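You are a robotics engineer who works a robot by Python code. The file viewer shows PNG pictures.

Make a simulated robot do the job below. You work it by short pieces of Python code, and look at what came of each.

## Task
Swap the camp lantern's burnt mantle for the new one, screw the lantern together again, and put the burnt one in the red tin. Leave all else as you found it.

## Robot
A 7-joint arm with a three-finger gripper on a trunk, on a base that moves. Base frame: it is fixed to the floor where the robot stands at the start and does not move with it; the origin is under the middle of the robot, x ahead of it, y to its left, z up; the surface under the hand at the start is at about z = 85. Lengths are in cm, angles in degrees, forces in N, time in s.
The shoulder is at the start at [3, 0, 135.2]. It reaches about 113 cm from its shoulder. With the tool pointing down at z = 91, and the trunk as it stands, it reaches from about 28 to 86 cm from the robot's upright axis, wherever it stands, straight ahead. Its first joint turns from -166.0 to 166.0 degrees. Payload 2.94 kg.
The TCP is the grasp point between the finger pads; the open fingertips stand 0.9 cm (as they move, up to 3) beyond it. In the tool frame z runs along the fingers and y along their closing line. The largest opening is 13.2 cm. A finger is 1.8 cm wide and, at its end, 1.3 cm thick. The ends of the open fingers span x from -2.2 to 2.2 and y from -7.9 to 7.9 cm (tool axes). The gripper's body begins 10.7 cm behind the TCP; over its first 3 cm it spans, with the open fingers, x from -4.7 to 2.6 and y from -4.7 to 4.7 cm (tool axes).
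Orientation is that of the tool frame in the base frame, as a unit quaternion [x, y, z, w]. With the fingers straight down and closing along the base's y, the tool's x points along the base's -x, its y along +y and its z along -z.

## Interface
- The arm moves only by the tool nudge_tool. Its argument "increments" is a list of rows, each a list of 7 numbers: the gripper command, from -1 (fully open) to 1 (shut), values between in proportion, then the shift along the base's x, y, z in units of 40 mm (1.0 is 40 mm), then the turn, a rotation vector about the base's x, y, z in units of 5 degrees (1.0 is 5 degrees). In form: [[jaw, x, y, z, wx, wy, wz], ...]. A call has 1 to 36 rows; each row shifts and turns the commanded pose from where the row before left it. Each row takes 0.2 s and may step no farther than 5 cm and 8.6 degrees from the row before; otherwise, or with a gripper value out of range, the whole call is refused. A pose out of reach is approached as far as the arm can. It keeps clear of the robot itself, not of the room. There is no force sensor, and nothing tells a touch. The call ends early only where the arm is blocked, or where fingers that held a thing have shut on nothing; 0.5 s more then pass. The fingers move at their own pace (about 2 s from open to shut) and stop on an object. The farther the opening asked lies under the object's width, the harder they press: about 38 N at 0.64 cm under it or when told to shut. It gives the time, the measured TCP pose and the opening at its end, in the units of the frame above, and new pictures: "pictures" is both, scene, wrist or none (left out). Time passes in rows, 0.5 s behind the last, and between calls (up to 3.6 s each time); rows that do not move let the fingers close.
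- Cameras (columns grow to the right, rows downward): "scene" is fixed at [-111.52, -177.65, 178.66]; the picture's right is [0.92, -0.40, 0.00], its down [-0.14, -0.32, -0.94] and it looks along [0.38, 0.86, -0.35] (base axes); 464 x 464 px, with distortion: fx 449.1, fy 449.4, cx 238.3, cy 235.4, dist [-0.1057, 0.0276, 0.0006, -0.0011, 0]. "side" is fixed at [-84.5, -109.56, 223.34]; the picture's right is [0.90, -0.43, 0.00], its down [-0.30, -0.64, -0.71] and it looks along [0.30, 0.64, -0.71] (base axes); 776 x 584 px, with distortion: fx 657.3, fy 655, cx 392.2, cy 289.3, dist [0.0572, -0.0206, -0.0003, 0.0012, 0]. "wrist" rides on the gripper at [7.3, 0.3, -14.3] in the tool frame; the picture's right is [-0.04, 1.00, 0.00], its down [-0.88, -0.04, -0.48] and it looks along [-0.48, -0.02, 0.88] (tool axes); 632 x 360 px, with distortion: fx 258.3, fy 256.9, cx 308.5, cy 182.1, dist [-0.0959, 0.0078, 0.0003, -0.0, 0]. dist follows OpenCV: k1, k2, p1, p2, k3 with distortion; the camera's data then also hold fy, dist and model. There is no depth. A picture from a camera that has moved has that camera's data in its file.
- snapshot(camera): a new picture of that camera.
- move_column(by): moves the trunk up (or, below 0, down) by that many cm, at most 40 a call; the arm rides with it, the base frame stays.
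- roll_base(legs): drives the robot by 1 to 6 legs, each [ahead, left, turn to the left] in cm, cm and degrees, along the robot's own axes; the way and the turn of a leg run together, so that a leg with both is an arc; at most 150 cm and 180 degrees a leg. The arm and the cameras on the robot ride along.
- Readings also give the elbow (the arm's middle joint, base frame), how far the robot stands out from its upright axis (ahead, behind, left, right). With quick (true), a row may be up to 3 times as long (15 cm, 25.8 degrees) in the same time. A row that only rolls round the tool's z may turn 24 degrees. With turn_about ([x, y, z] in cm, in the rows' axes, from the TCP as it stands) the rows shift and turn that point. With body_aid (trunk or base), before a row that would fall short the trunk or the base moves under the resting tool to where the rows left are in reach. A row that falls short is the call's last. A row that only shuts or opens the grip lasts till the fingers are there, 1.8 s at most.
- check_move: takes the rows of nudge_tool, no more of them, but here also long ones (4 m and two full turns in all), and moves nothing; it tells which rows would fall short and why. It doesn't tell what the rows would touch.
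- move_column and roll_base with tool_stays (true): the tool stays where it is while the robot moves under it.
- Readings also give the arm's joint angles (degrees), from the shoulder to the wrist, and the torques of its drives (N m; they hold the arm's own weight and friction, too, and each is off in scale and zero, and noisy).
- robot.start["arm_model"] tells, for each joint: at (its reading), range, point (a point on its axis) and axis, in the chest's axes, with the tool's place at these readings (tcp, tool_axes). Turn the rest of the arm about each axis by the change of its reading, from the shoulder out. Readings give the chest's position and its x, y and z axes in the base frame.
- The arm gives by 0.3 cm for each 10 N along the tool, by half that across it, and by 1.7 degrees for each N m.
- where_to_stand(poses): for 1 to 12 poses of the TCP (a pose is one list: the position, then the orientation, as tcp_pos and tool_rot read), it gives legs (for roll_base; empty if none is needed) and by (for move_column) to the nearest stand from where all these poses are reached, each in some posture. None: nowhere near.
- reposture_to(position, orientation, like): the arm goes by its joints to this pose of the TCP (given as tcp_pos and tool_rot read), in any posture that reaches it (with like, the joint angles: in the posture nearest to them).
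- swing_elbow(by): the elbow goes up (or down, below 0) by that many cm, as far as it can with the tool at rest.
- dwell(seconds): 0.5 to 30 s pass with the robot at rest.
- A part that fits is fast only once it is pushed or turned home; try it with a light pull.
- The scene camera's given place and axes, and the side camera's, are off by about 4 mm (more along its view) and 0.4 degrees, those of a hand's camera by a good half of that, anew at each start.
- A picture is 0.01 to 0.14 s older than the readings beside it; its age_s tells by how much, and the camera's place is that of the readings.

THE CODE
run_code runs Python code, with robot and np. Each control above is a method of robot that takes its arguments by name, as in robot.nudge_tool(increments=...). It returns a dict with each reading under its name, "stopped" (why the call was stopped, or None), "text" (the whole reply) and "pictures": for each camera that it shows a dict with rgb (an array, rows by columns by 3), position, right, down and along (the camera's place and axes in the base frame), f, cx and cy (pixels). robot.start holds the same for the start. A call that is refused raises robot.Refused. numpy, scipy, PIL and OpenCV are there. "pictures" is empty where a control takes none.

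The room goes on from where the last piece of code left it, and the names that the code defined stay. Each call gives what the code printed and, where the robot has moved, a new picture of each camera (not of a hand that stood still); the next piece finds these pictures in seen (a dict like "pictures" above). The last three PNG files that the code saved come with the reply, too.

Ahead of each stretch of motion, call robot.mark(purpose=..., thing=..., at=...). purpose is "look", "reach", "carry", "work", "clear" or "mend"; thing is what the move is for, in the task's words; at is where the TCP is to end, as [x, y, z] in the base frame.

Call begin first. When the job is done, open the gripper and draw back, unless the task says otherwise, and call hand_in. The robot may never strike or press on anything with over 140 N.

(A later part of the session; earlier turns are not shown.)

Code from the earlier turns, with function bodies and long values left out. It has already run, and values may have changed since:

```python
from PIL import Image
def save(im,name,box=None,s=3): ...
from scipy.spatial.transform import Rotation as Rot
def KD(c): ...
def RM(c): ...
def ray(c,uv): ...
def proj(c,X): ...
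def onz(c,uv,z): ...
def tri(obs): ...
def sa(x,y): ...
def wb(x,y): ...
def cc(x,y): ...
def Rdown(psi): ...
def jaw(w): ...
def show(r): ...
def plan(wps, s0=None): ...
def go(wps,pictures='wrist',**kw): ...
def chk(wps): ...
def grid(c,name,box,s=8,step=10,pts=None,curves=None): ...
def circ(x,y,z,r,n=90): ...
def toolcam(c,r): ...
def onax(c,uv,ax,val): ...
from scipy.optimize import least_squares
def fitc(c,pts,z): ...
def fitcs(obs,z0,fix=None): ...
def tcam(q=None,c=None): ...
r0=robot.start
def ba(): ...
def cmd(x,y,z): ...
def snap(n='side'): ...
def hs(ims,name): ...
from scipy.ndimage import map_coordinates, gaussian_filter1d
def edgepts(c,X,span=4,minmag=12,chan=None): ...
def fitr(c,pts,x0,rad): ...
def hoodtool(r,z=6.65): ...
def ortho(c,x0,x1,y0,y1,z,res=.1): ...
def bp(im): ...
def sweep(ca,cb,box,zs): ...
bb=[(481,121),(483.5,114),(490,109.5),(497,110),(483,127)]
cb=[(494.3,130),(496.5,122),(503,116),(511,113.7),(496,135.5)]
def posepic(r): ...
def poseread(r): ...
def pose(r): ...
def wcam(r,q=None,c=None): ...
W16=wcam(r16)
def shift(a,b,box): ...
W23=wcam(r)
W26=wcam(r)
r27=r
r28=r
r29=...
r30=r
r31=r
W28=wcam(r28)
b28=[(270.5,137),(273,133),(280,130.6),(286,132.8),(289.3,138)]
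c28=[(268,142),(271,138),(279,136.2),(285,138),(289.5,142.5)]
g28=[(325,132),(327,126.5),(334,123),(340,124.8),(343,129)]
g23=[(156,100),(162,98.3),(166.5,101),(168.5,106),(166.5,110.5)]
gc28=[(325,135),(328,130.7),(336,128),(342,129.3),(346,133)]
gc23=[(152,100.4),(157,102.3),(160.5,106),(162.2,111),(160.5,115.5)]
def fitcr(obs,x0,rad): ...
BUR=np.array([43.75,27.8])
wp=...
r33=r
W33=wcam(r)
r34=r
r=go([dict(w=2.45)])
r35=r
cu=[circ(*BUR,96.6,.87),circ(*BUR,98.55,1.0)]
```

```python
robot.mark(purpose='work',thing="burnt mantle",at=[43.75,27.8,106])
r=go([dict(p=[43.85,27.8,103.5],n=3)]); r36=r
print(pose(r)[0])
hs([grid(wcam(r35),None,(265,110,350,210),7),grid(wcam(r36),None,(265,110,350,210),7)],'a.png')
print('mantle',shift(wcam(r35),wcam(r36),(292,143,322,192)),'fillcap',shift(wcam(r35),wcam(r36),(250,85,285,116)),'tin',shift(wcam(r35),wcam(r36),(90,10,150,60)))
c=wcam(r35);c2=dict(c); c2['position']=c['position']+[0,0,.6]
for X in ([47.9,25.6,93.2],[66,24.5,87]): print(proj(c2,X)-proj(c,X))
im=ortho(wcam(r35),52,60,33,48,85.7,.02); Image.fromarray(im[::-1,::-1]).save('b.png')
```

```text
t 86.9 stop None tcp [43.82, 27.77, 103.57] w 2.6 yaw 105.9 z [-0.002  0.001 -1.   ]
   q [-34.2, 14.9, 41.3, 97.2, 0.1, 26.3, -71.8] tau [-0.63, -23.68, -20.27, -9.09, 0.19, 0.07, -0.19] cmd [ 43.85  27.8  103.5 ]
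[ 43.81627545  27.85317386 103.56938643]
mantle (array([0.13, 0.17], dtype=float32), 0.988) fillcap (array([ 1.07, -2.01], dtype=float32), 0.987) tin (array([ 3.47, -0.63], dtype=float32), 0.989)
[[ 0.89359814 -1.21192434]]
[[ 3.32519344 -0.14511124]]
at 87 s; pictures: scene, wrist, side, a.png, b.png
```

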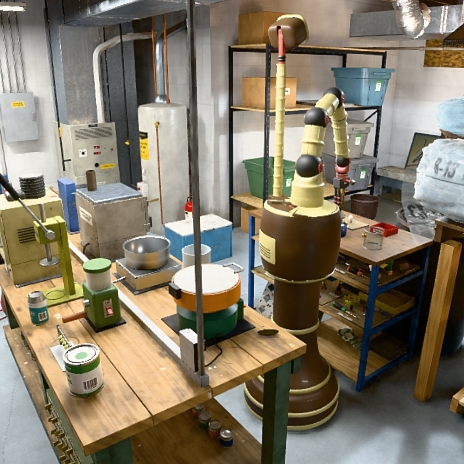

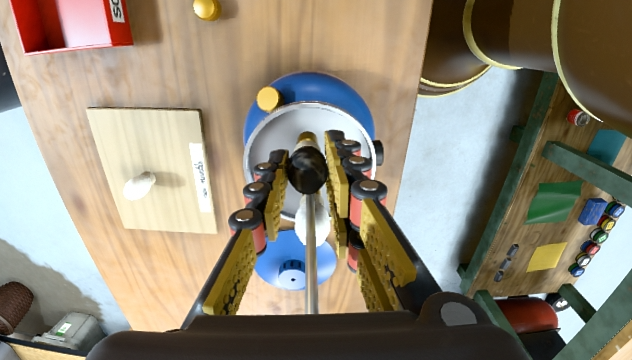

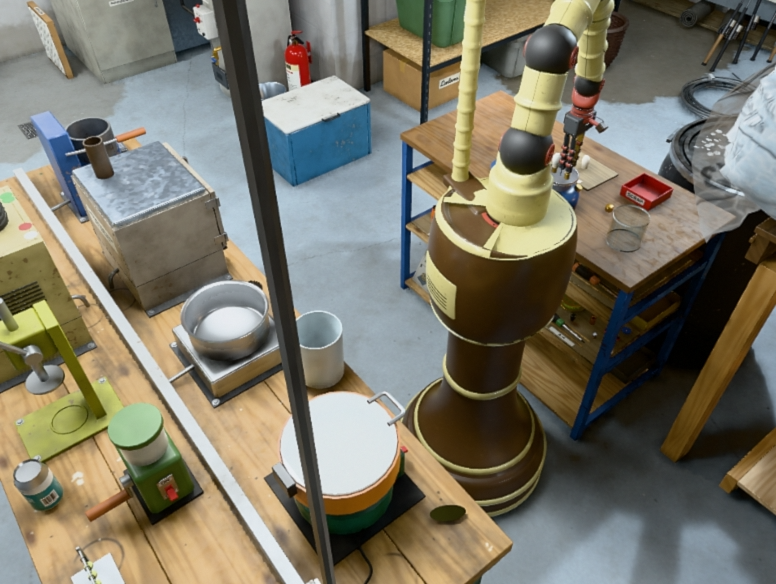

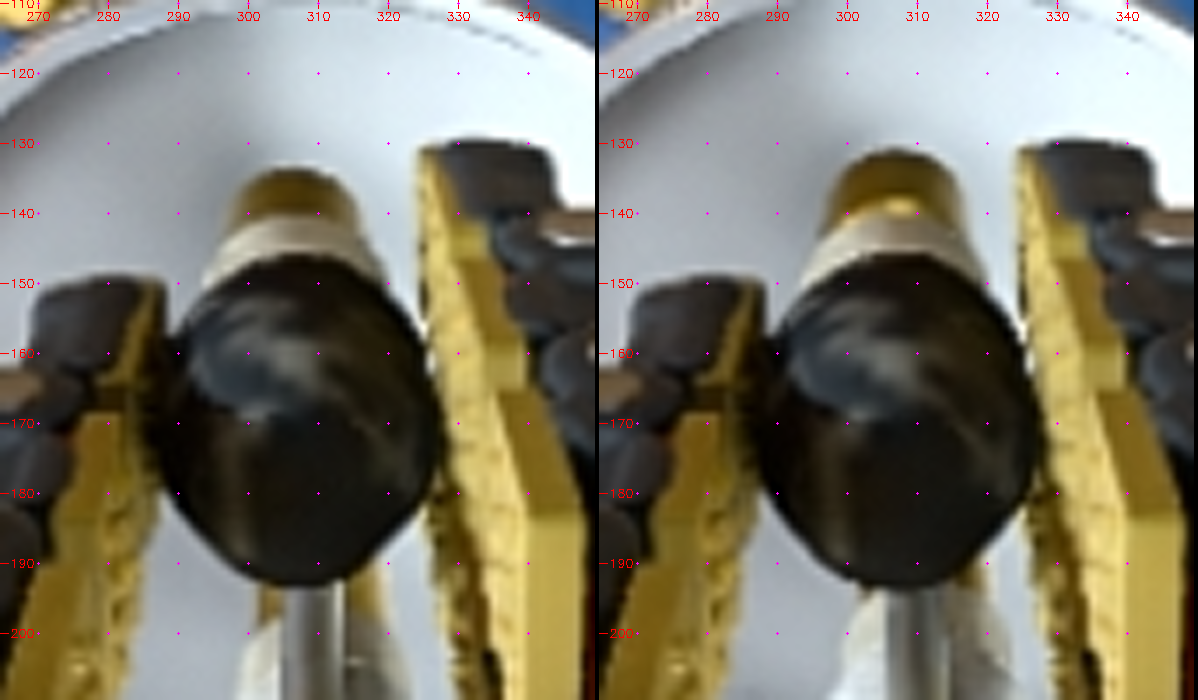

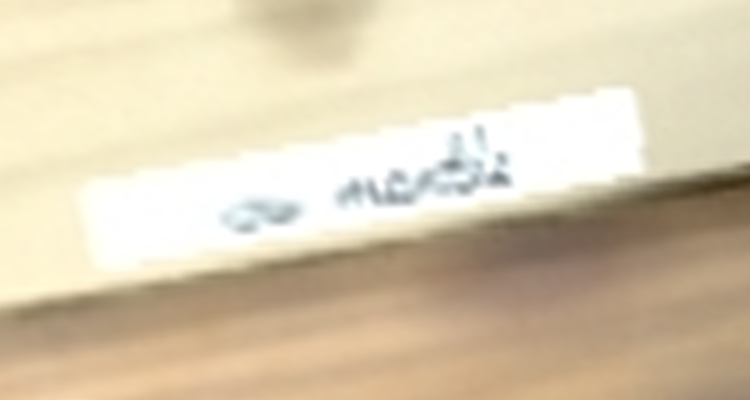

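```python
r=go([dict(p=[43.85,27.8,106.5],n=3)]); r37=r
S37=snap()
robot.mark(purpose='carry',thing="burnt mantle",at=[73.3,19.8,90])
r=go([dict(p=[45.5,24,107.5],n=2),dict(p=[51,23,107.5],n=2)]); r38=r
W38=wcam(r); S38=snap()
uv=proj(W38,[*BUR,98.5])[0]; print(uv); u,v=uv.astype(int)
hs([grid(wcam(r37),None,(275,110,340,200),8),grid(W38,None,(u-35,v-35,u+55,v+55),8)],'a.png')
hs([grid(S37,None,(545,130,600,195),10),grid(S38,None,(545,130,620,195),10)],'b.png')
```

```text
t 88.0 stop None tcp [43.81, 27.75, 106.46] w 2.6 yaw 105.8 z [-0.002  0.001 -1.   ]
   q [-34.1, 12.1, 39.9, 98.6, 0.2, 29.2, -72.0] tau [-0.72, -24.64, -21.68, -8.99, 0.17, 0.08, -0.24] cmd [ 43.85  27.8  106.5 ]
t 89.8 stop None tcp [51.14, 23.03, 107.51] w 2.6 yaw 105.8 z [-0.002  0.001 -1.   ]
   q [-25.4, 15.6, 37.4, 93.3, 0.2, 33.5, -80.7] tau [-0.85, -26.46, -21.9, -9.52, 0.07, -0.03, -0.24] cmd [ 51.   23.  107.5]
[364.8506264  191.41599739]
at 90 s; pictures: scene, wrist, side, a.png, b.png
```

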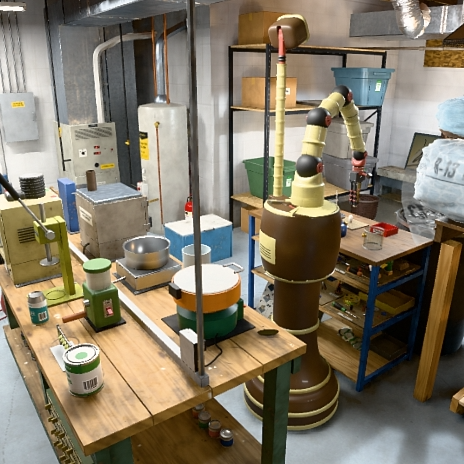

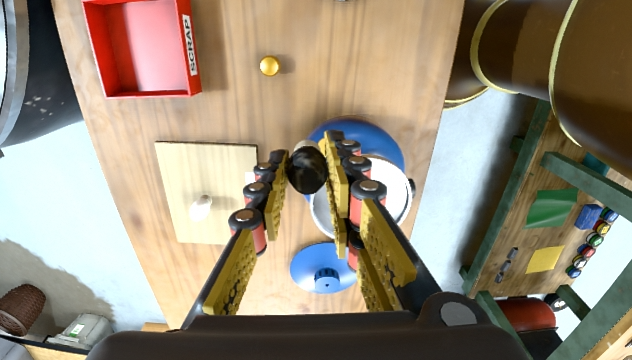

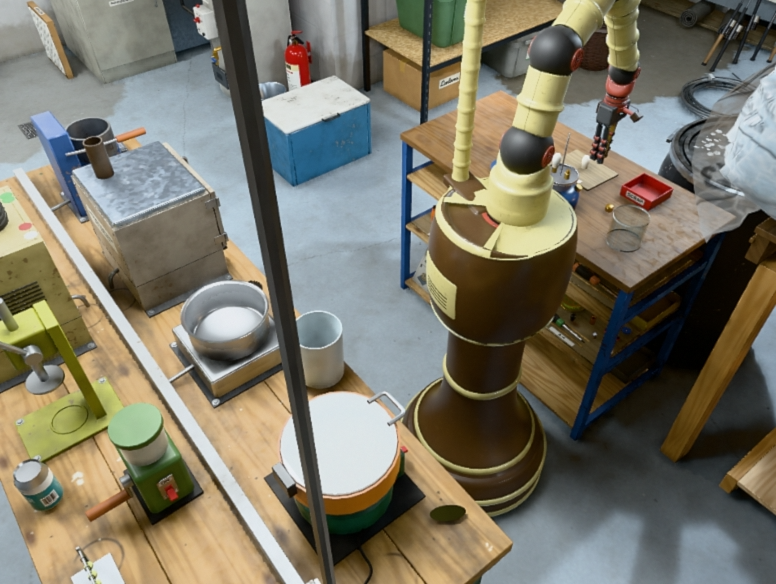

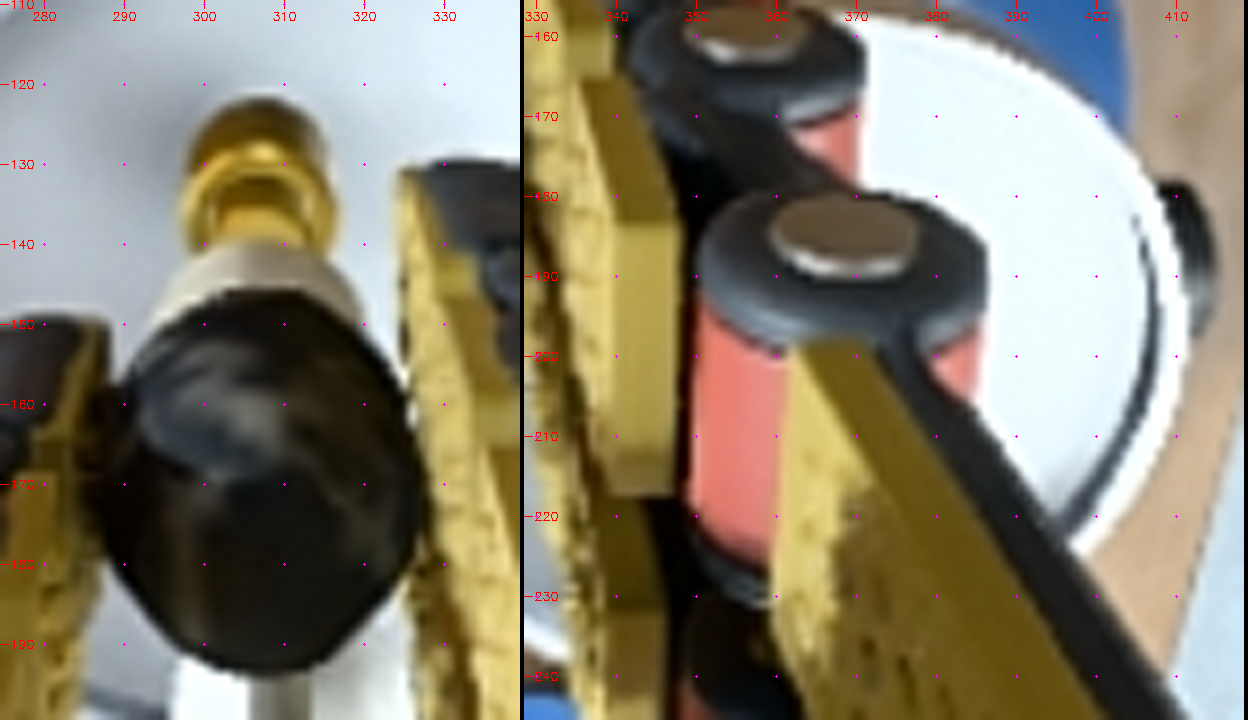

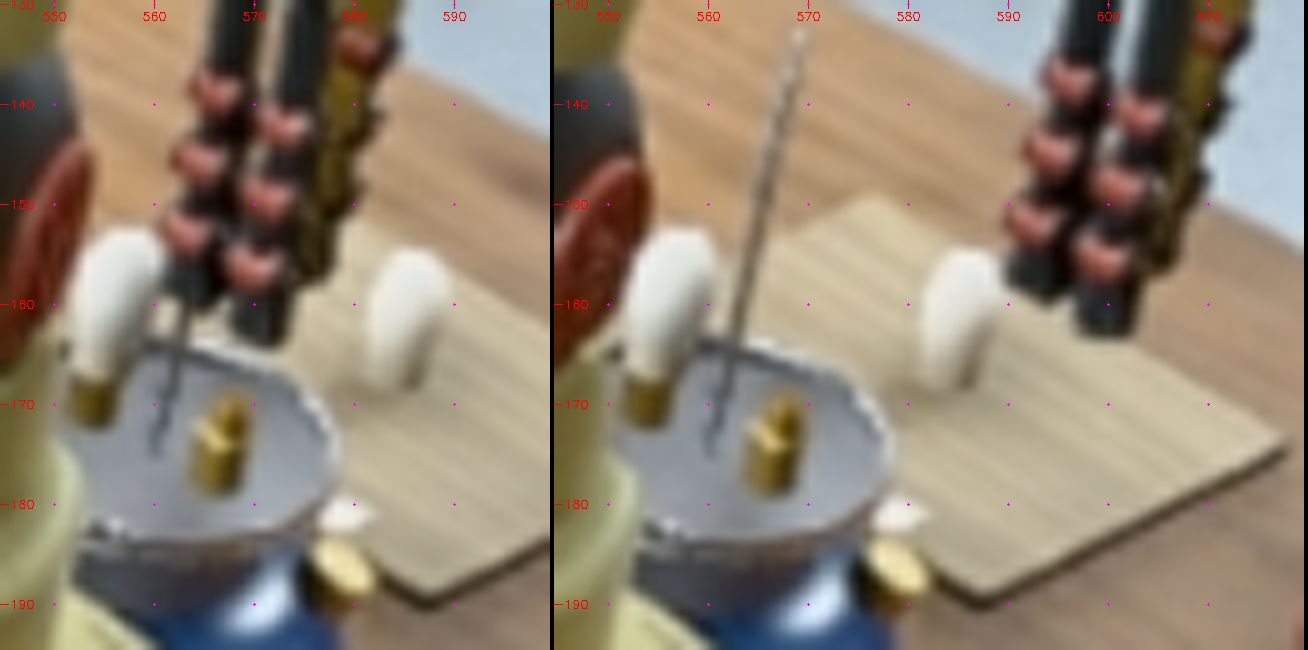

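```python
wp=[dict(p=[66,21,103]),dict(p=[72.3,20,98]),dict(p=[73.2,19.9,94.5],n=2),dict(p=[73.2,19.9,90.6],n=2),dict(p=[73.2,19.9,89.65],n=2)]
chk(wp)
r=go(wp); r39=r
print(pose(r)[0],shift(wcam(r38),wcam(r39),(292,143,322,192)))
```

```text
14 every row is in reach
t 93.5 stop None tcp [72.99, 19.86, 89.82] w 2.6 yaw 105.8 z [-0.001 -0.002 -1.   ]
   q [-15.8, 57.5, 26.7, 54.4, 0.1, 41.1, -90.2] tau [-0.86, -39.4, -23.15, -11.38, 0.09, 0.06, -0.25] cmd [73.2  19.9  89.65]
[72.9815165  19.83141547 89.78228867] (array([ 0.18, -0.93], dtype=float32), 0.887)
at 93 s; pictures: scene, wrist, side
```

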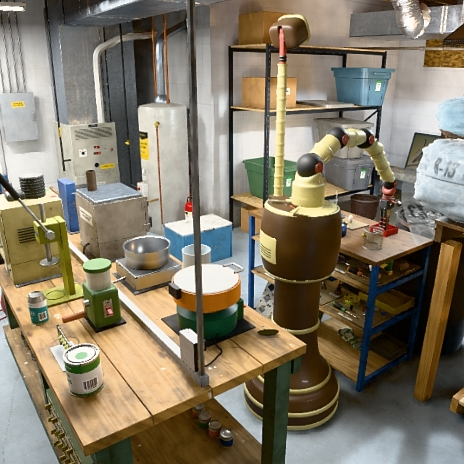

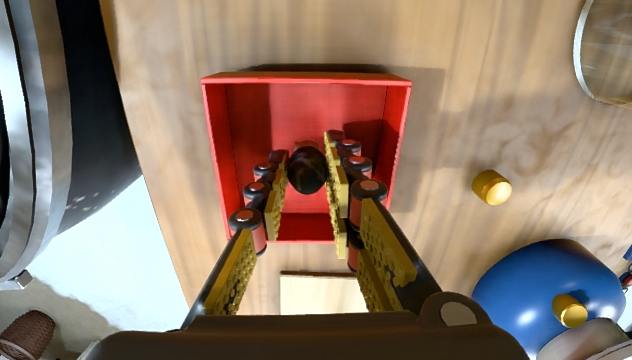

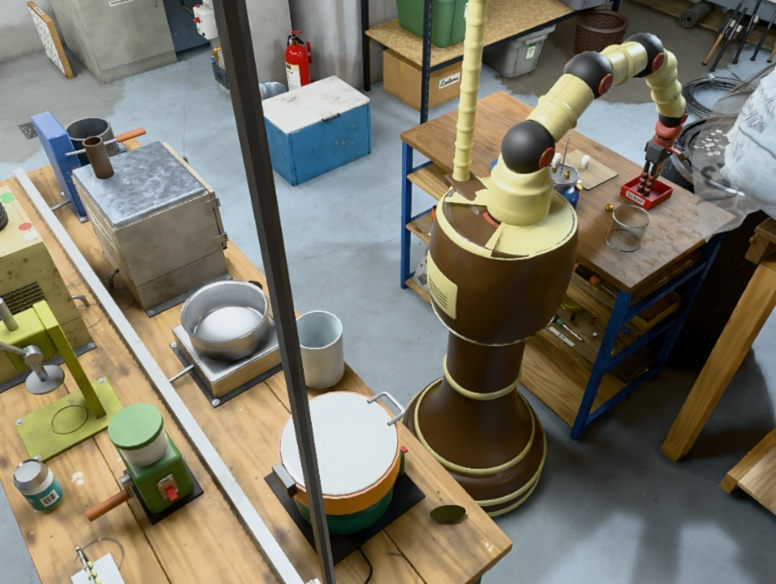

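```python
robot.mark(purpose='clear',thing="burnt mantle",at=[73.2,19.9,96])
r=go([dict(p=[73.2,19.9,89.5]),dict(w=4.4)]); r40=r
robot.mark(purpose='reach',thing="new mantle",at=[64.05,41.8,90.1])
r=go([dict(p=[73.2,19.9,95.5],n=3),dict(p=[71.5,24,98],w=4.8),dict(p=[65.3,39,98]),dict(p=[64.2,41.8,96],n=2)]); r41=r
W41=wcam(r); print(pose(r)[0])
NEW=np.array([64.05,41.8])
hs([grid(wcam(r39),None,(275,125,340,200),6),grid(wcam(r40),None,(275,125,340,200),6)],'b.png')
hs([grid(W41,None,(275,105,340,175),9),grid(W41,None,(275,105,340,175),9,curves=[circ(*NEW,85.7,1.0),circ(*NEW,88.9,1.5)])],'a.png')
```

```text
t 94.3 stop None tcp [73.07, 19.86, 89.56] w 4.46 yaw 105.8 z [-0.003 -0.    -1.   ]
   q [-15.8, 57.8, 26.6, 54.1, 0.1, 41.2, -90.1] tau [-0.37, -39.05, -23.67, -10.23, 0.14, 0.03, -0.24] cmd [73.2 19.9 89.5]
t 97.3 stop None tcp [64.07, 41.72, 96.13] w 4.83 yaw 105.8 z [ 0. -0. -1.]
   q [-34.3, 52.8, 25.2, 56.1, 0.0, 45.5, -71.5] tau [-0.53, -39.88, -24.94, -11.22, 0.16, 0.02, -0.32] cmd [64.2 41.8 96. ]
[64.04400711 41.70670902 96.17526484]
at 97 s; pictures: scene, wrist, side, b.png, a.png
```

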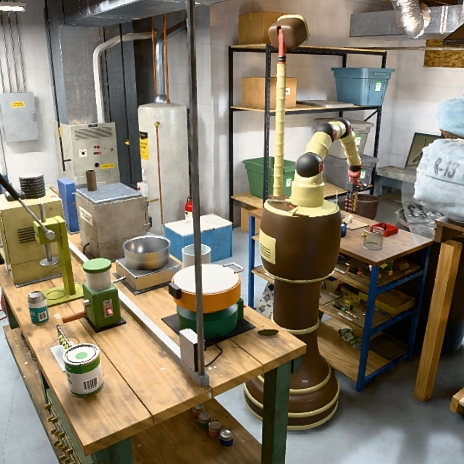

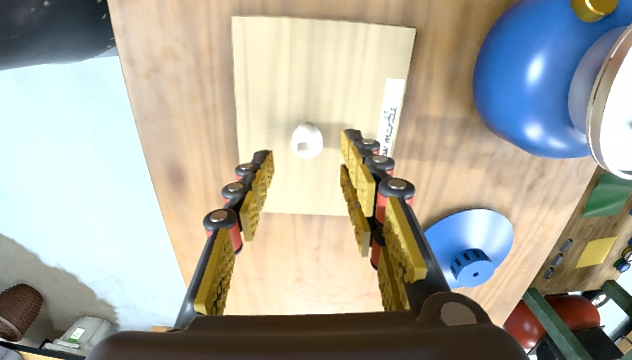

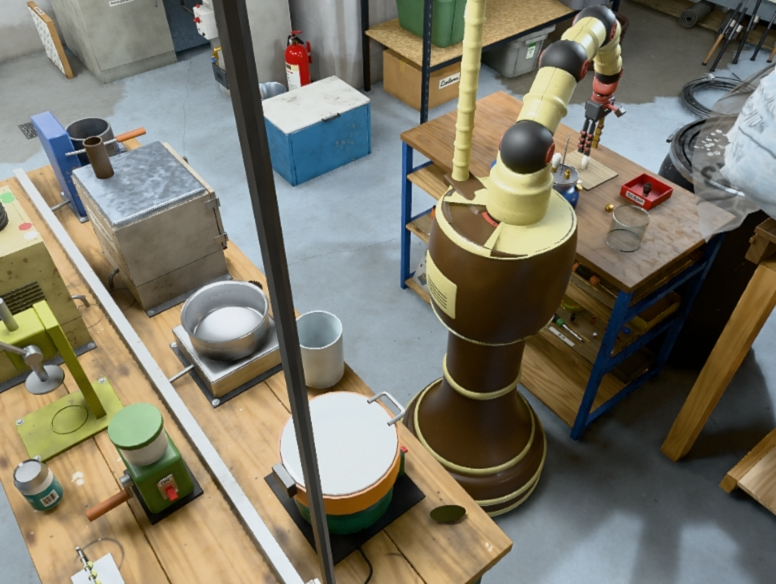

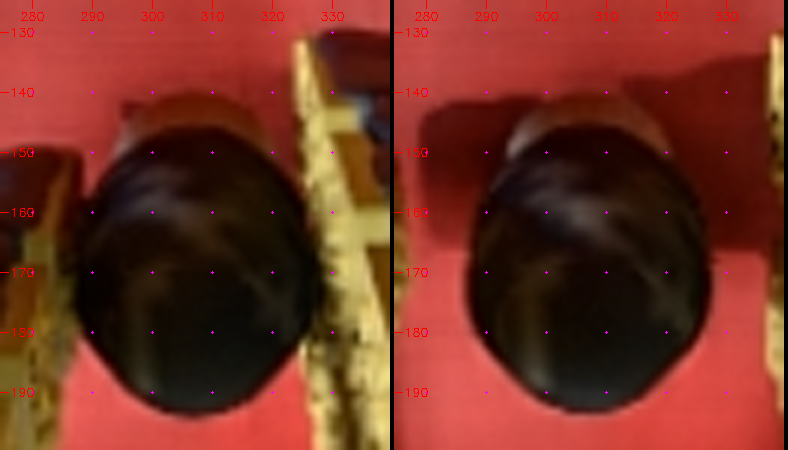

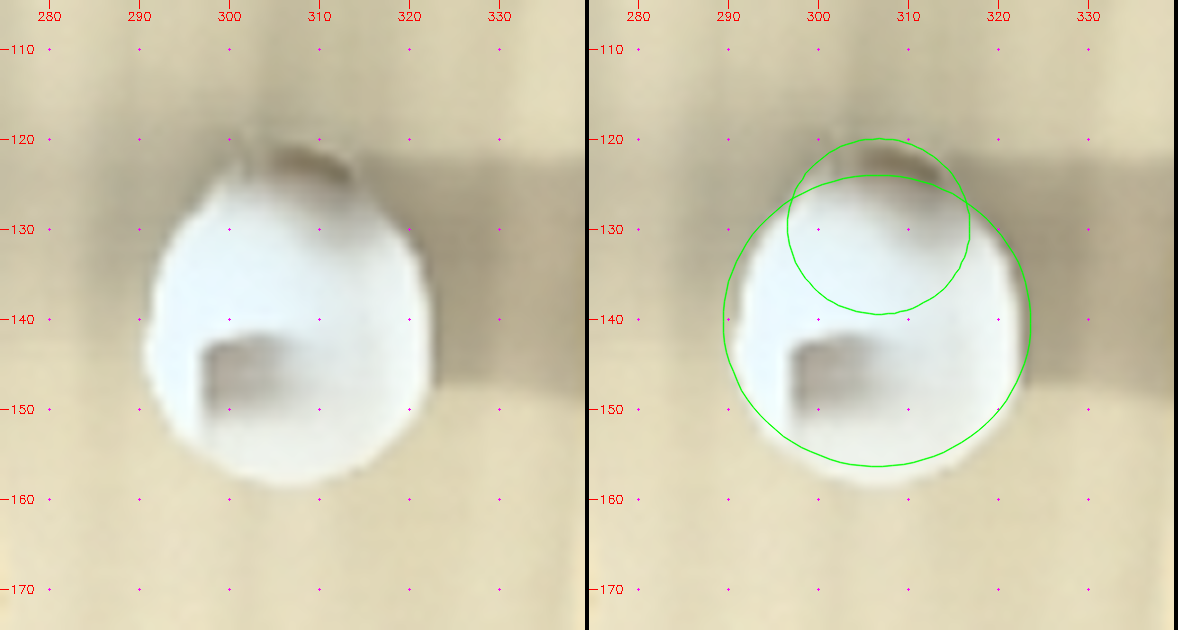

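```python
r=go([dict(p=[64.2,41.92,90.1],w=3.9,n=5)]); r42=r
print(pose(r)[0])
def sil(c,cen,rad=(14,30),chan=None,angs=np.arange(0,360,10)):
    im=c['rgb'].astype(float); s=np.arange(*rad,.1); out=[]
    if chan is not None: im=chan(im)[...,None]
    for a in np.radians(angs):
        q=np.array(cen)+s[:,None]*[np.cos(a),np.sin(a)]
        v=np.array([gaussian_filter1d(map_coordinates(im[...,k],[q[:,1],q[:,0]],order=1),6,order=1,mode='nearest') for k in range(im.shape[2])])
        out.append(q[np.linalg.norm(v,axis=0).argmax()])
    return np.array(out)
T34=tcam(c=r34['pictures']['wrist']); T42=tcam(c=r42['pictures']['wrist'])
s34=sil(T34,(306,170),(17,26))
cu=[np.array([onz(T34,p,1.2) for p in list(s34)+[s34[0]]]),circ(0,0,4.35,1.0)]
hs([grid(T34,None,(275,125,340,200),8,curves=cu),grid(T42,None,(275,125,340,200),8,curves=cu),grid(T42,None,(275,125,340,200),8)],'a.png')
```

```text
t 98.8 stop None tcp [64.27, 42.0, 90.26] w 4.03 yaw 105.8 z [ 0.001  0.004 -1.   ]
   q [-34.4, 59.1, 25.2, 52.4, 0.3, 42.8, -71.7] tau [-0.52, -38.52, -24.09, -10.8, 0.07, 0.03, -0.11] cmd [64.2  41.92 90.1 ]
[64.13403564 42.03131684 90.24303776]
at 99 s; pictures: scene, wrist, side, a.png
```

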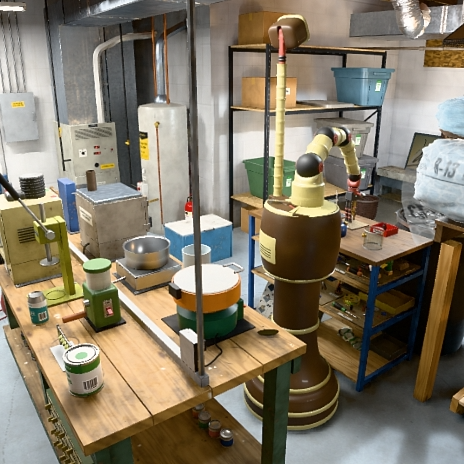

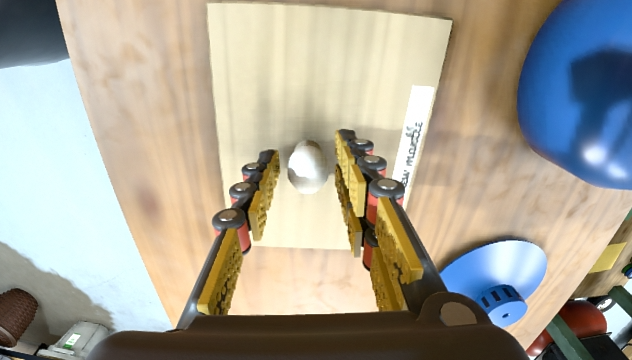

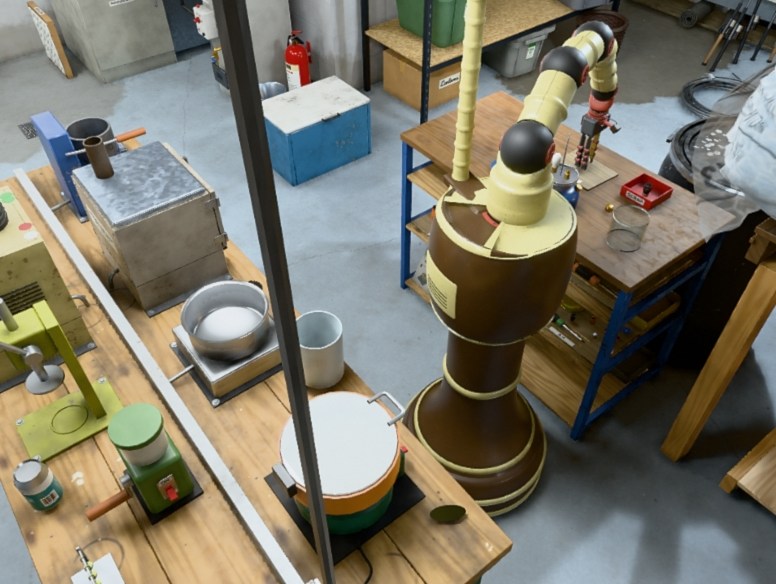

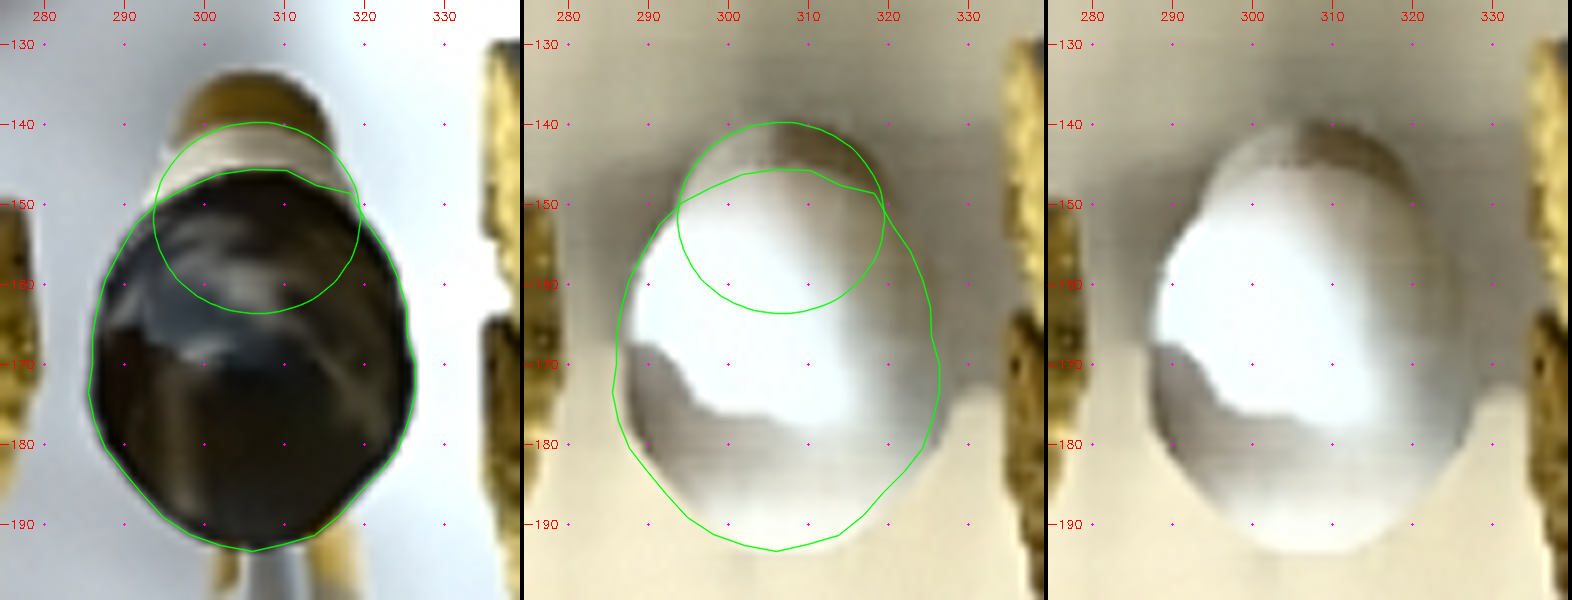

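```python
r=go([dict(w=2.47,n=3)]); r43=r
robot.mark(purpose='carry',thing="new mantle",at=[43.75,27.8,102.9])
if 2.52<r['gripper_width']<2.8:
    r=go([dict(p=[64.2,41.92,93.5],n=3)]); r44=r
    hs([grid(tcam(c=x['pictures']['wrist']),None,(275,125,340,200),8,curves=cu) for x in (r35,r43,r44)],'a.png')
```

```text
t 99.8 stop None tcp [64.13, 42.1, 90.08] w 2.61 yaw 105.8 z [-0.003  0.002 -1.   ]
   q [-34.4, 59.3, 25.0, 52.2, 0.3, 43.2, -71.7] tau [-0.49, -39.09, -23.92, -11.74, -0.01, 0.14, -0.18] cmd [64.2  41.92 90.1 ]
t 101.0 stop None tcp [64.01, 41.89, 93.48] w 2.61 yaw 105.8 z [-0.003  0.002 -1.   ]
   q [-34.4, 55.5, 25.2, 54.6, 0.3, 44.4, -71.7] tau [-1.04, -38.69, -23.84, -11.25, 0.09, -0.08, -0.16] cmd [64.2  41.92 93.5 ]
at 101 s; pictures: scene, wrist, side, a.png
```

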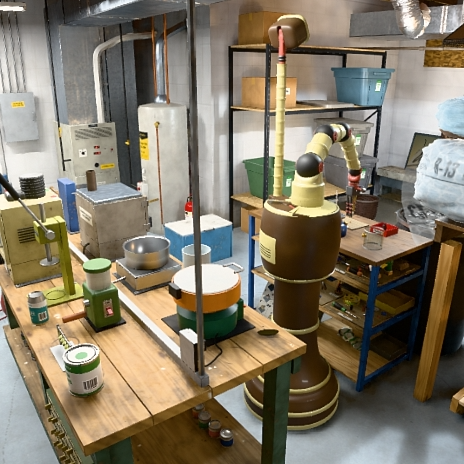

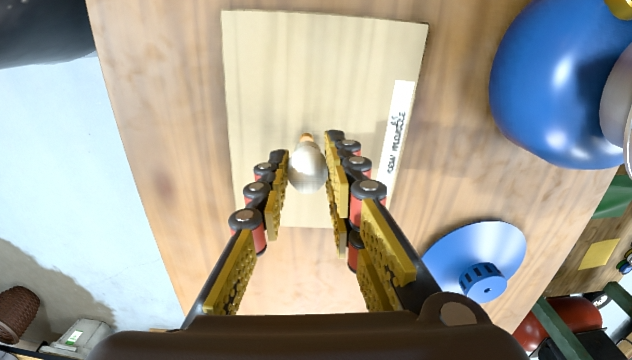

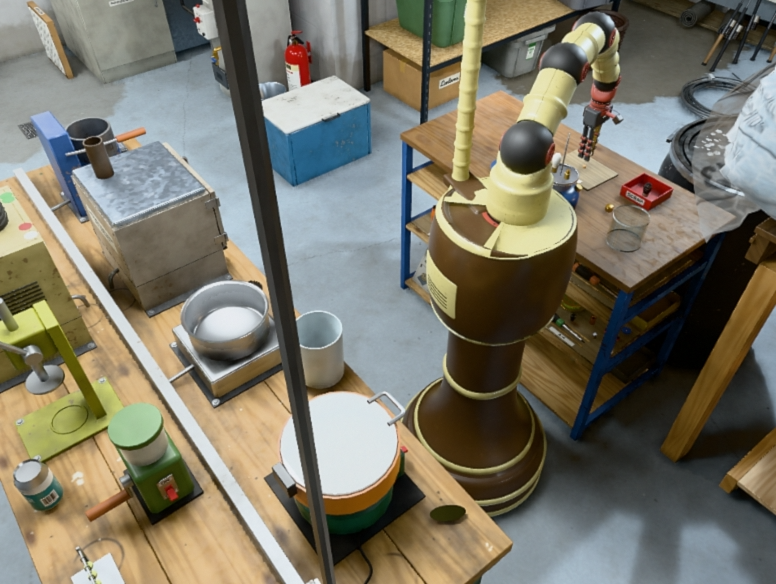

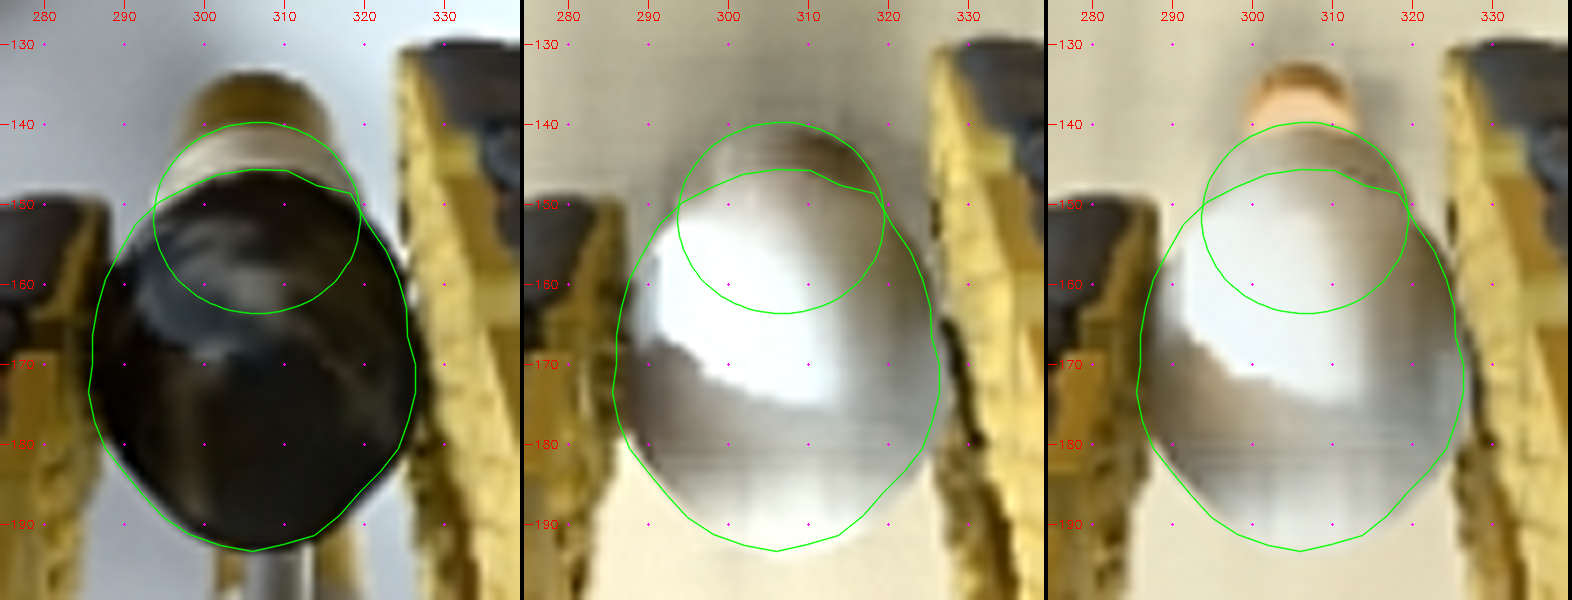

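```python
r=go([dict(p=[62.5,38.5,100]),dict(p=[54,27,107.3]),dict(p=[46.5,25,107.5]),dict(p=[43.85,27.8,106.5],n=3)]); r45=r
print(pose(r)[0],pose(r37)[0])
T=lambda x:tcam(c=x['pictures']['wrist'])
print('burner',shift(T(r37),T(r45),(292,117,322,138)),'fill',shift(T(r37),T(r45),(252,76,290,110)),'rod',shift(T(r37),T(r45),(297,262,325,295)))
hs([grid(T(x),None,(275,110,340,200),8,curves=cu) for x in (r37,r45)],'a.png')
```

```text
t 104.4 stop None tcp [43.9, 27.79, 106.42] w 2.61 yaw 105.8 z [-0.003  0.002 -1.   ]
   q [-34.2, 12.1, 40.1, 98.3, 0.3, 29.4, -72.0] tau [-0.98, -24.5, -20.54, -9.56, 0.27, -0.07, -0.24] cmd [ 43.85  27.8  106.5 ]
[ 43.86358512  27.88565278 106.44397003] [ 43.84448049  27.76367213 106.55293151]
burner (array([-0.4 , -0.54], dtype=float32), 0.969) fill (array([-0.47, -0.65], dtype=float32), 0.972) rod (array([ 0.13, -0.05], dtype=float32), 0.959)
at 104 s; pictures: scene, wrist, side, a.png
```

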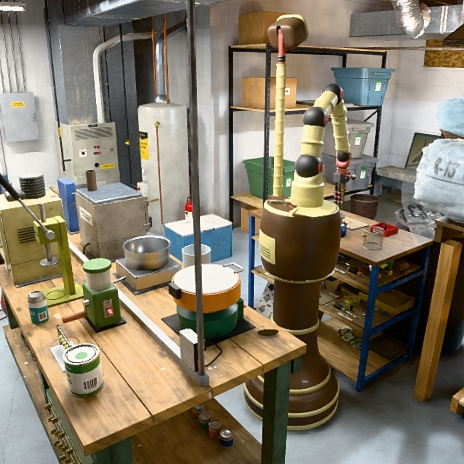

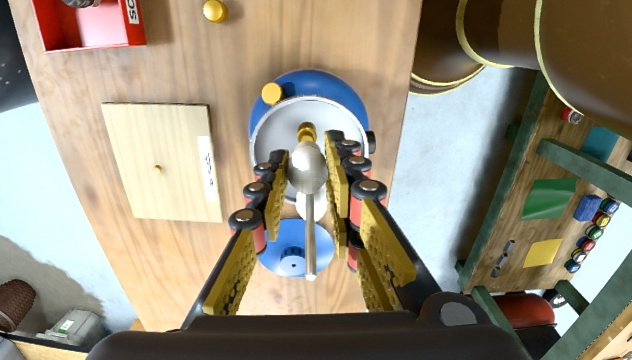

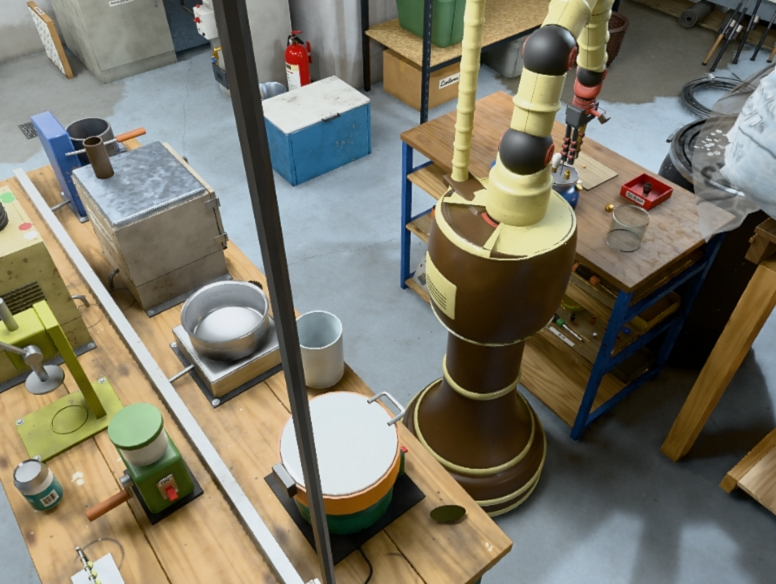

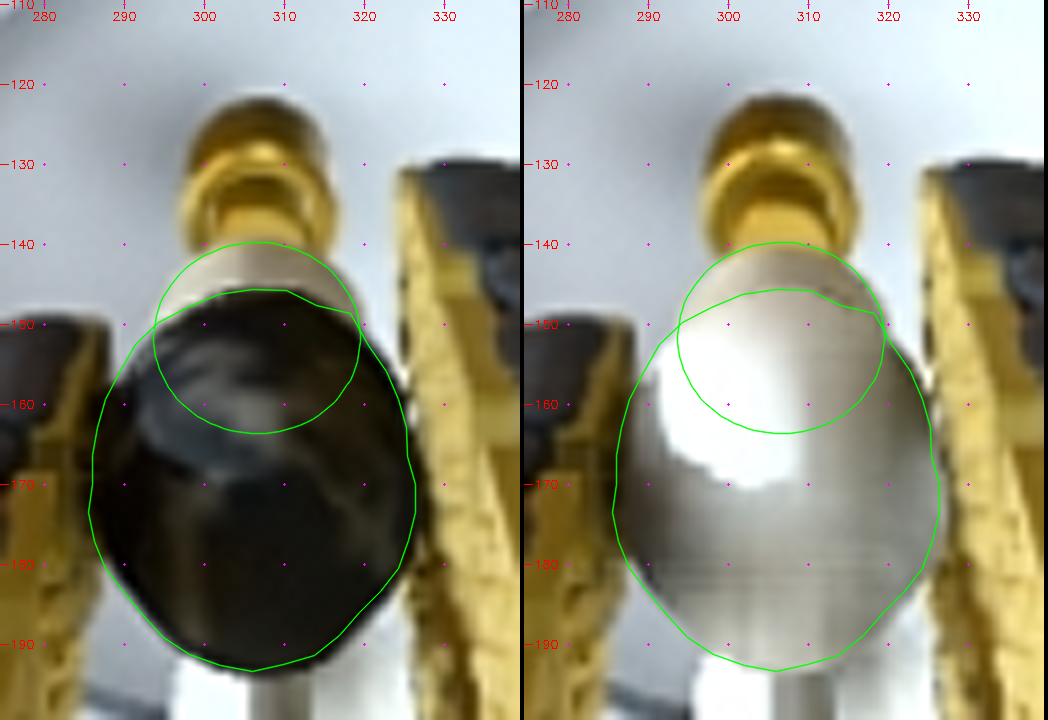

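```python
robot.mark(purpose='work',thing="new mantle",at=[43.75,27.8,102.8])
r=go([dict(p=[43.85,27.77,104.8],n=2),dict(p=[43.85,27.77,103.5],n=4)]); r46=r
print(pose(r)[0],pose(r36)[0])
print('burner',shift(T(r36),T(r46),(292,125,322,139)),'fill',shift(T(r36),T(r46),(252,82,290,115)),'mantle',shift(T(r45),T(r46),(290,143,324,196)))
hs([grid(T(x),None,(275,110,340,200),8,curves=cu) for x in (r36,r46)],'a.png')
```

```text
t 105.9 stop None tcp [43.79, 27.8, 103.58] w 2.61 yaw 105.8 z [-0.006 -0.001 -1.   ]
   q [-34.1, 14.8, 41.6, 97.1, 0.4, 26.4, -72.2] tau [-0.64, -25.69, -20.32, -8.36, 0.14, -0.09, -0.32] cmd [ 43.85  27.77 103.5 ]
[ 43.76338051  27.70803997 103.62021801] [ 43.81627545  27.85317386 103.56938643]
burner (array([-0.66,  0.61], dtype=float32), 0.974) fill (array([-0.42,  0.62], dtype=float32), 0.983) mantle (array([-0. , -0.1], dtype=float32), 0.954)
at 106 s; pictures: scene, wrist, side, a.png
```

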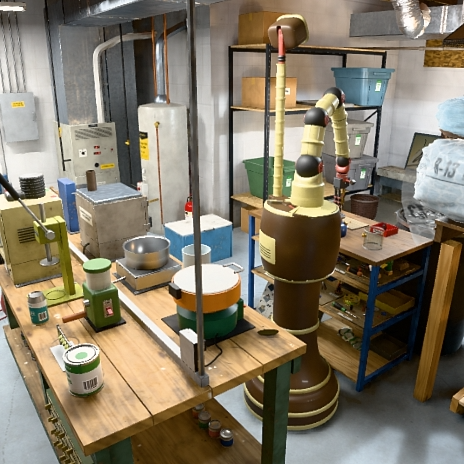

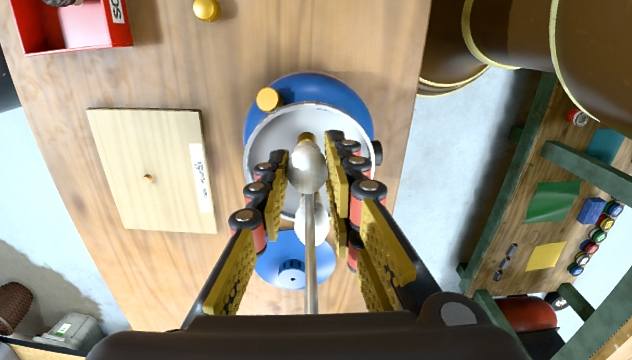

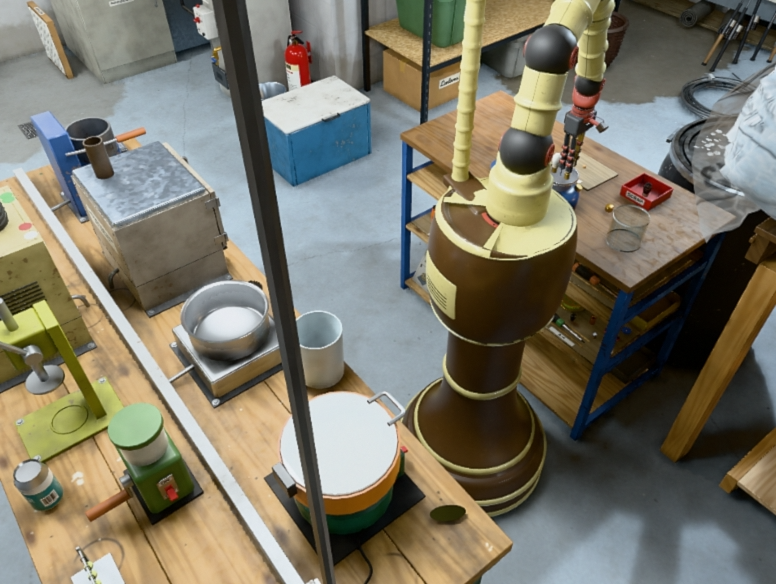

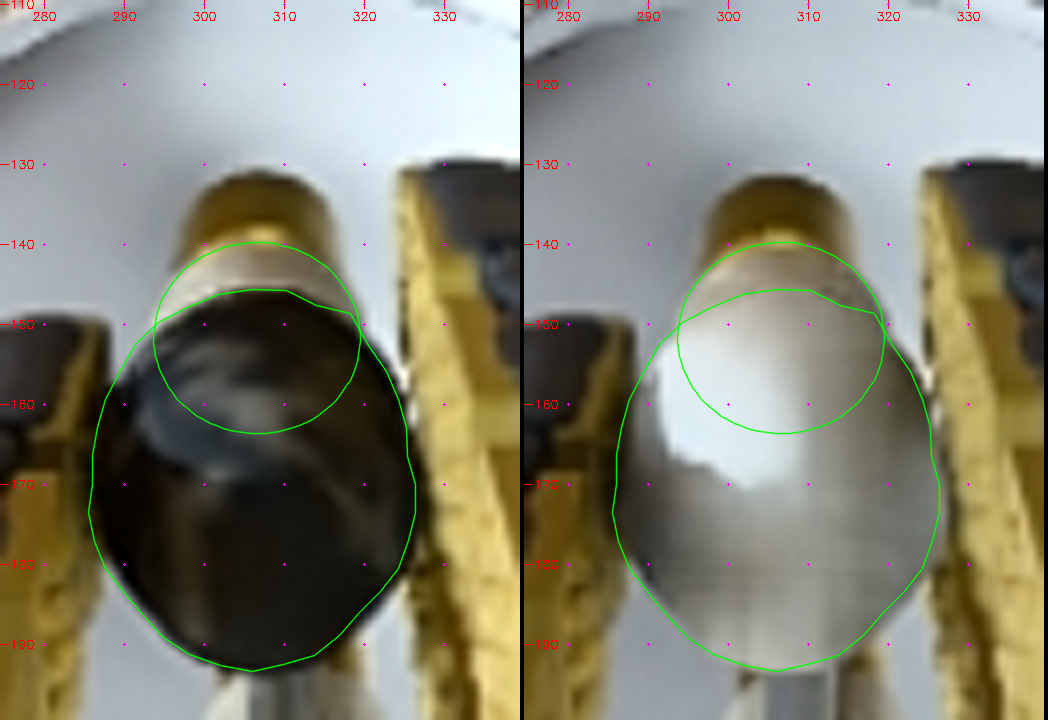

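```python
r=go([dict(p=[43.85,27.78,102.62],n=4)]); r47=r
print(pose(r)[0],pose(r35)[0])
print('burner',shift(T(r35),T(r47),(292,127,322,140)),'fill',shift(T(r35),T(r47),(250,84,290,117)),'tin',shift(T(r35),T(r47),(100,10,150,60)),'mantle',shift(T(r46),T(r47),(290,143,324,196)))
hs([grid(T(x),None,(275,110,340,200),8,curves=cu) for x in (r35,r47)],'a.png')
```

```text
t 106.8 stop None tcp [43.83, 27.77, 102.95] w 2.55 yaw 105.8 z [-0.004  0.001 -1.   ]
   q [-34.1, 15.3, 41.9, 96.9, 0.3, 25.6, -72.0] tau [-0.53, -21.88, -17.59, -6.71, 0.29, 0.2, -0.22] cmd [ 43.85  27.78 102.62]
[ 43.7588308   27.72243271 102.94110064] [ 43.75669548  27.77885394 102.88841453]
burner (array([ 0.04, -0.01], dtype=float32), 0.999) fill (array([-0.17, -0.02], dtype=float32), 0.997) tin (array([-0.1 ,  0.14], dtype=float32), 0.994) mantle (array([0.  , 0.02], dtype=float32), 0.993)
at 107 s; pictures: scene, wrist, side, a.png
```

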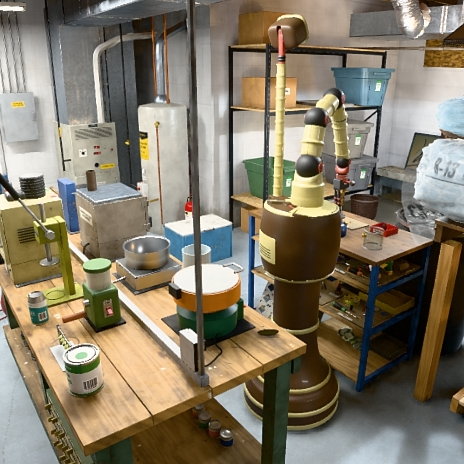

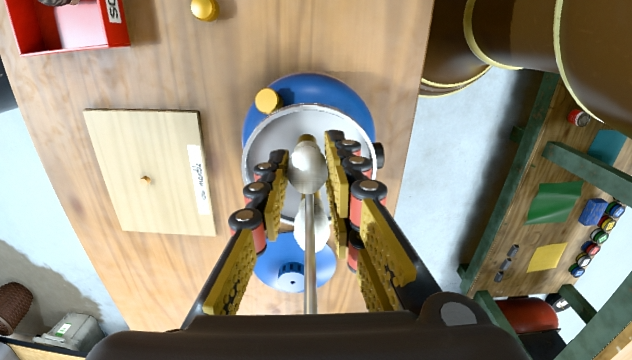

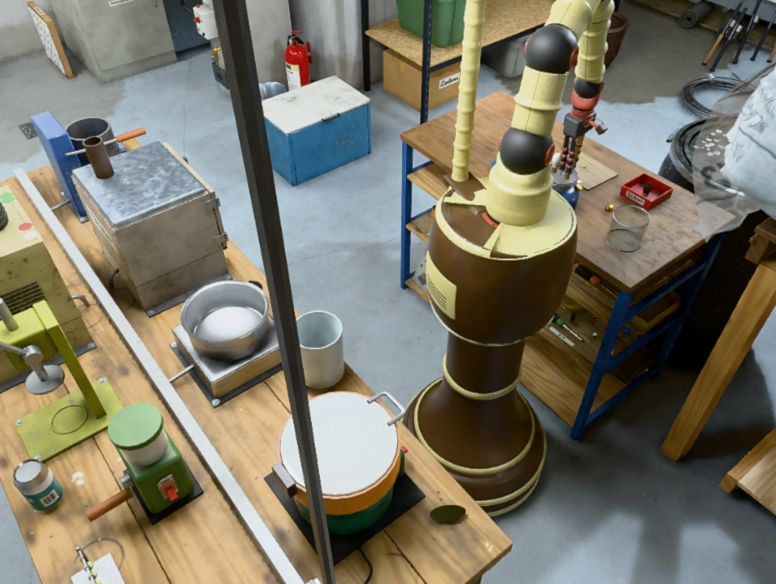

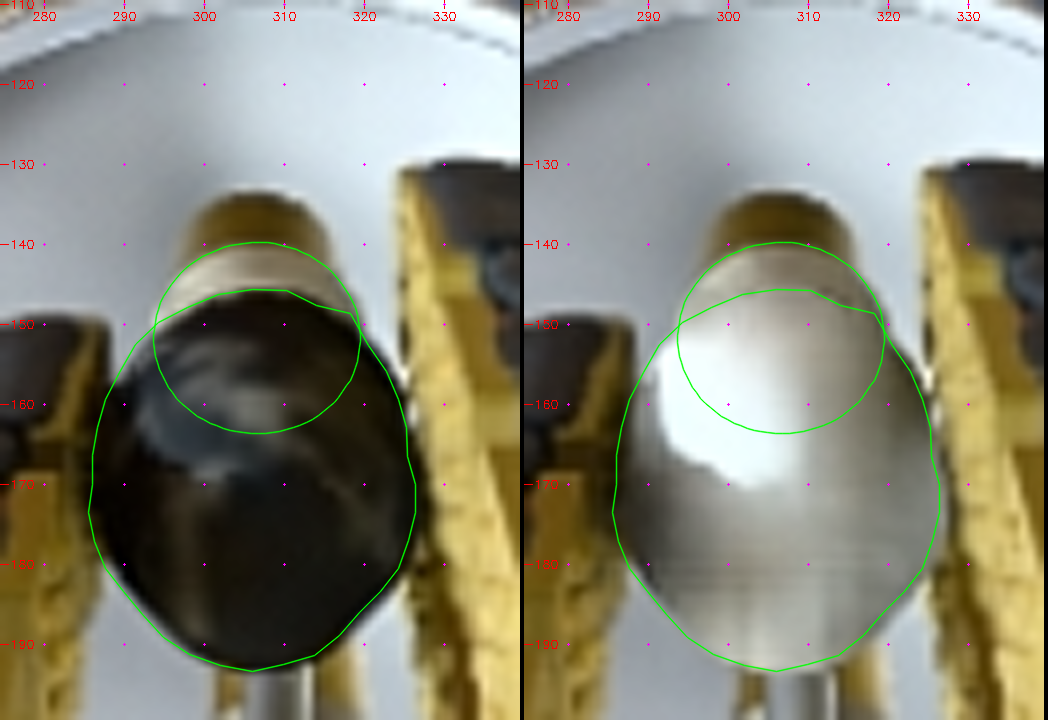

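```python
FE=[((130,45),85),((107,46),88.8),((19,55),88.8),((204,10),86),((84,109),85.7),((200,111),85.7),((216,236),85.7),((124,230),85.7),((197,175),85.7),((267,100),93.2),((378,155),95),((291,277),88),((484,68),25),((545,206),85),((545,257),85),((507,265),85)]
def relmove(ra,rb,FE=FE):
    ca=wcam(ra); X=[];d=[]
    for (u,v),z in FE:
        try: s,q=shift(T(ra),T(rb),(max(u-12,0),max(v-12,0),u+12,v+12))
        except Exception: continue
        if q>.9: X.append(onz(ca,(u,v),z)); d.append(s)
    X=np.array(X); uv=proj(ca,X)+np.array(d); p,R=pose(ra); ref=p+R@[0,0,3]
    def res(q):
        Q=Rot.from_rotvec(q[3:]/100).as_matrix(); c=dict(ca); c['position']=ref+Q@(ca['position']-ref)+q[:3]
        for k in('right','down','along'): c[k]=Q@ca[k]
        return (proj(c,X)-uv).ravel()
    f=least_squares(res,np.zeros(6),loss='soft_l1',f_scale=.15,diff_step=None,x_scale=.1); return f.x[:3].round(3),np.std(f.fun).round(2),len(X)
print('ref 34->35',relmove(r34,r35),'35->36',relmove(r35,r36),'35->47',relmove(r35,r47))
r=go([dict(p=[43.85,27.78,103.0],n=2)]); r48=r
print('47->48',relmove(r47,r48),'mantle',shift(T(r47),T(r48),(290,143,324,196)))
```

```text
ref 34->35 (array([ 0.03 ,  0.023, -0.012]), np.float64(0.15), 13) 35->36 (array([0.04 , 0.02 , 0.425]), np.float64(0.44), 13) 35->47 (array([ 0.001, -0.023,  0.028]), np.float64(0.13), 15)
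t 107.5 stop None tcp [43.85, 27.81, 103.07] w 2.55 yaw 105.8 z [-0.004  0.001 -1.   ]
   q [-34.1, 15.1, 41.9, 97.1, 0.3, 25.7, -72.0] tau [-1.42, -25.03, -19.89, -7.35, 0.36, 0.48, -0.24] cmd [ 43.85  27.78 103.  ]
47->48 (array([ 0.007, -0.01 ,  0.022]), np.float64(0.06), 14) mantle (array([-0.1,  0.1], dtype=float32), 0.995)
at 108 s; pictures: scene, wrist, side
```

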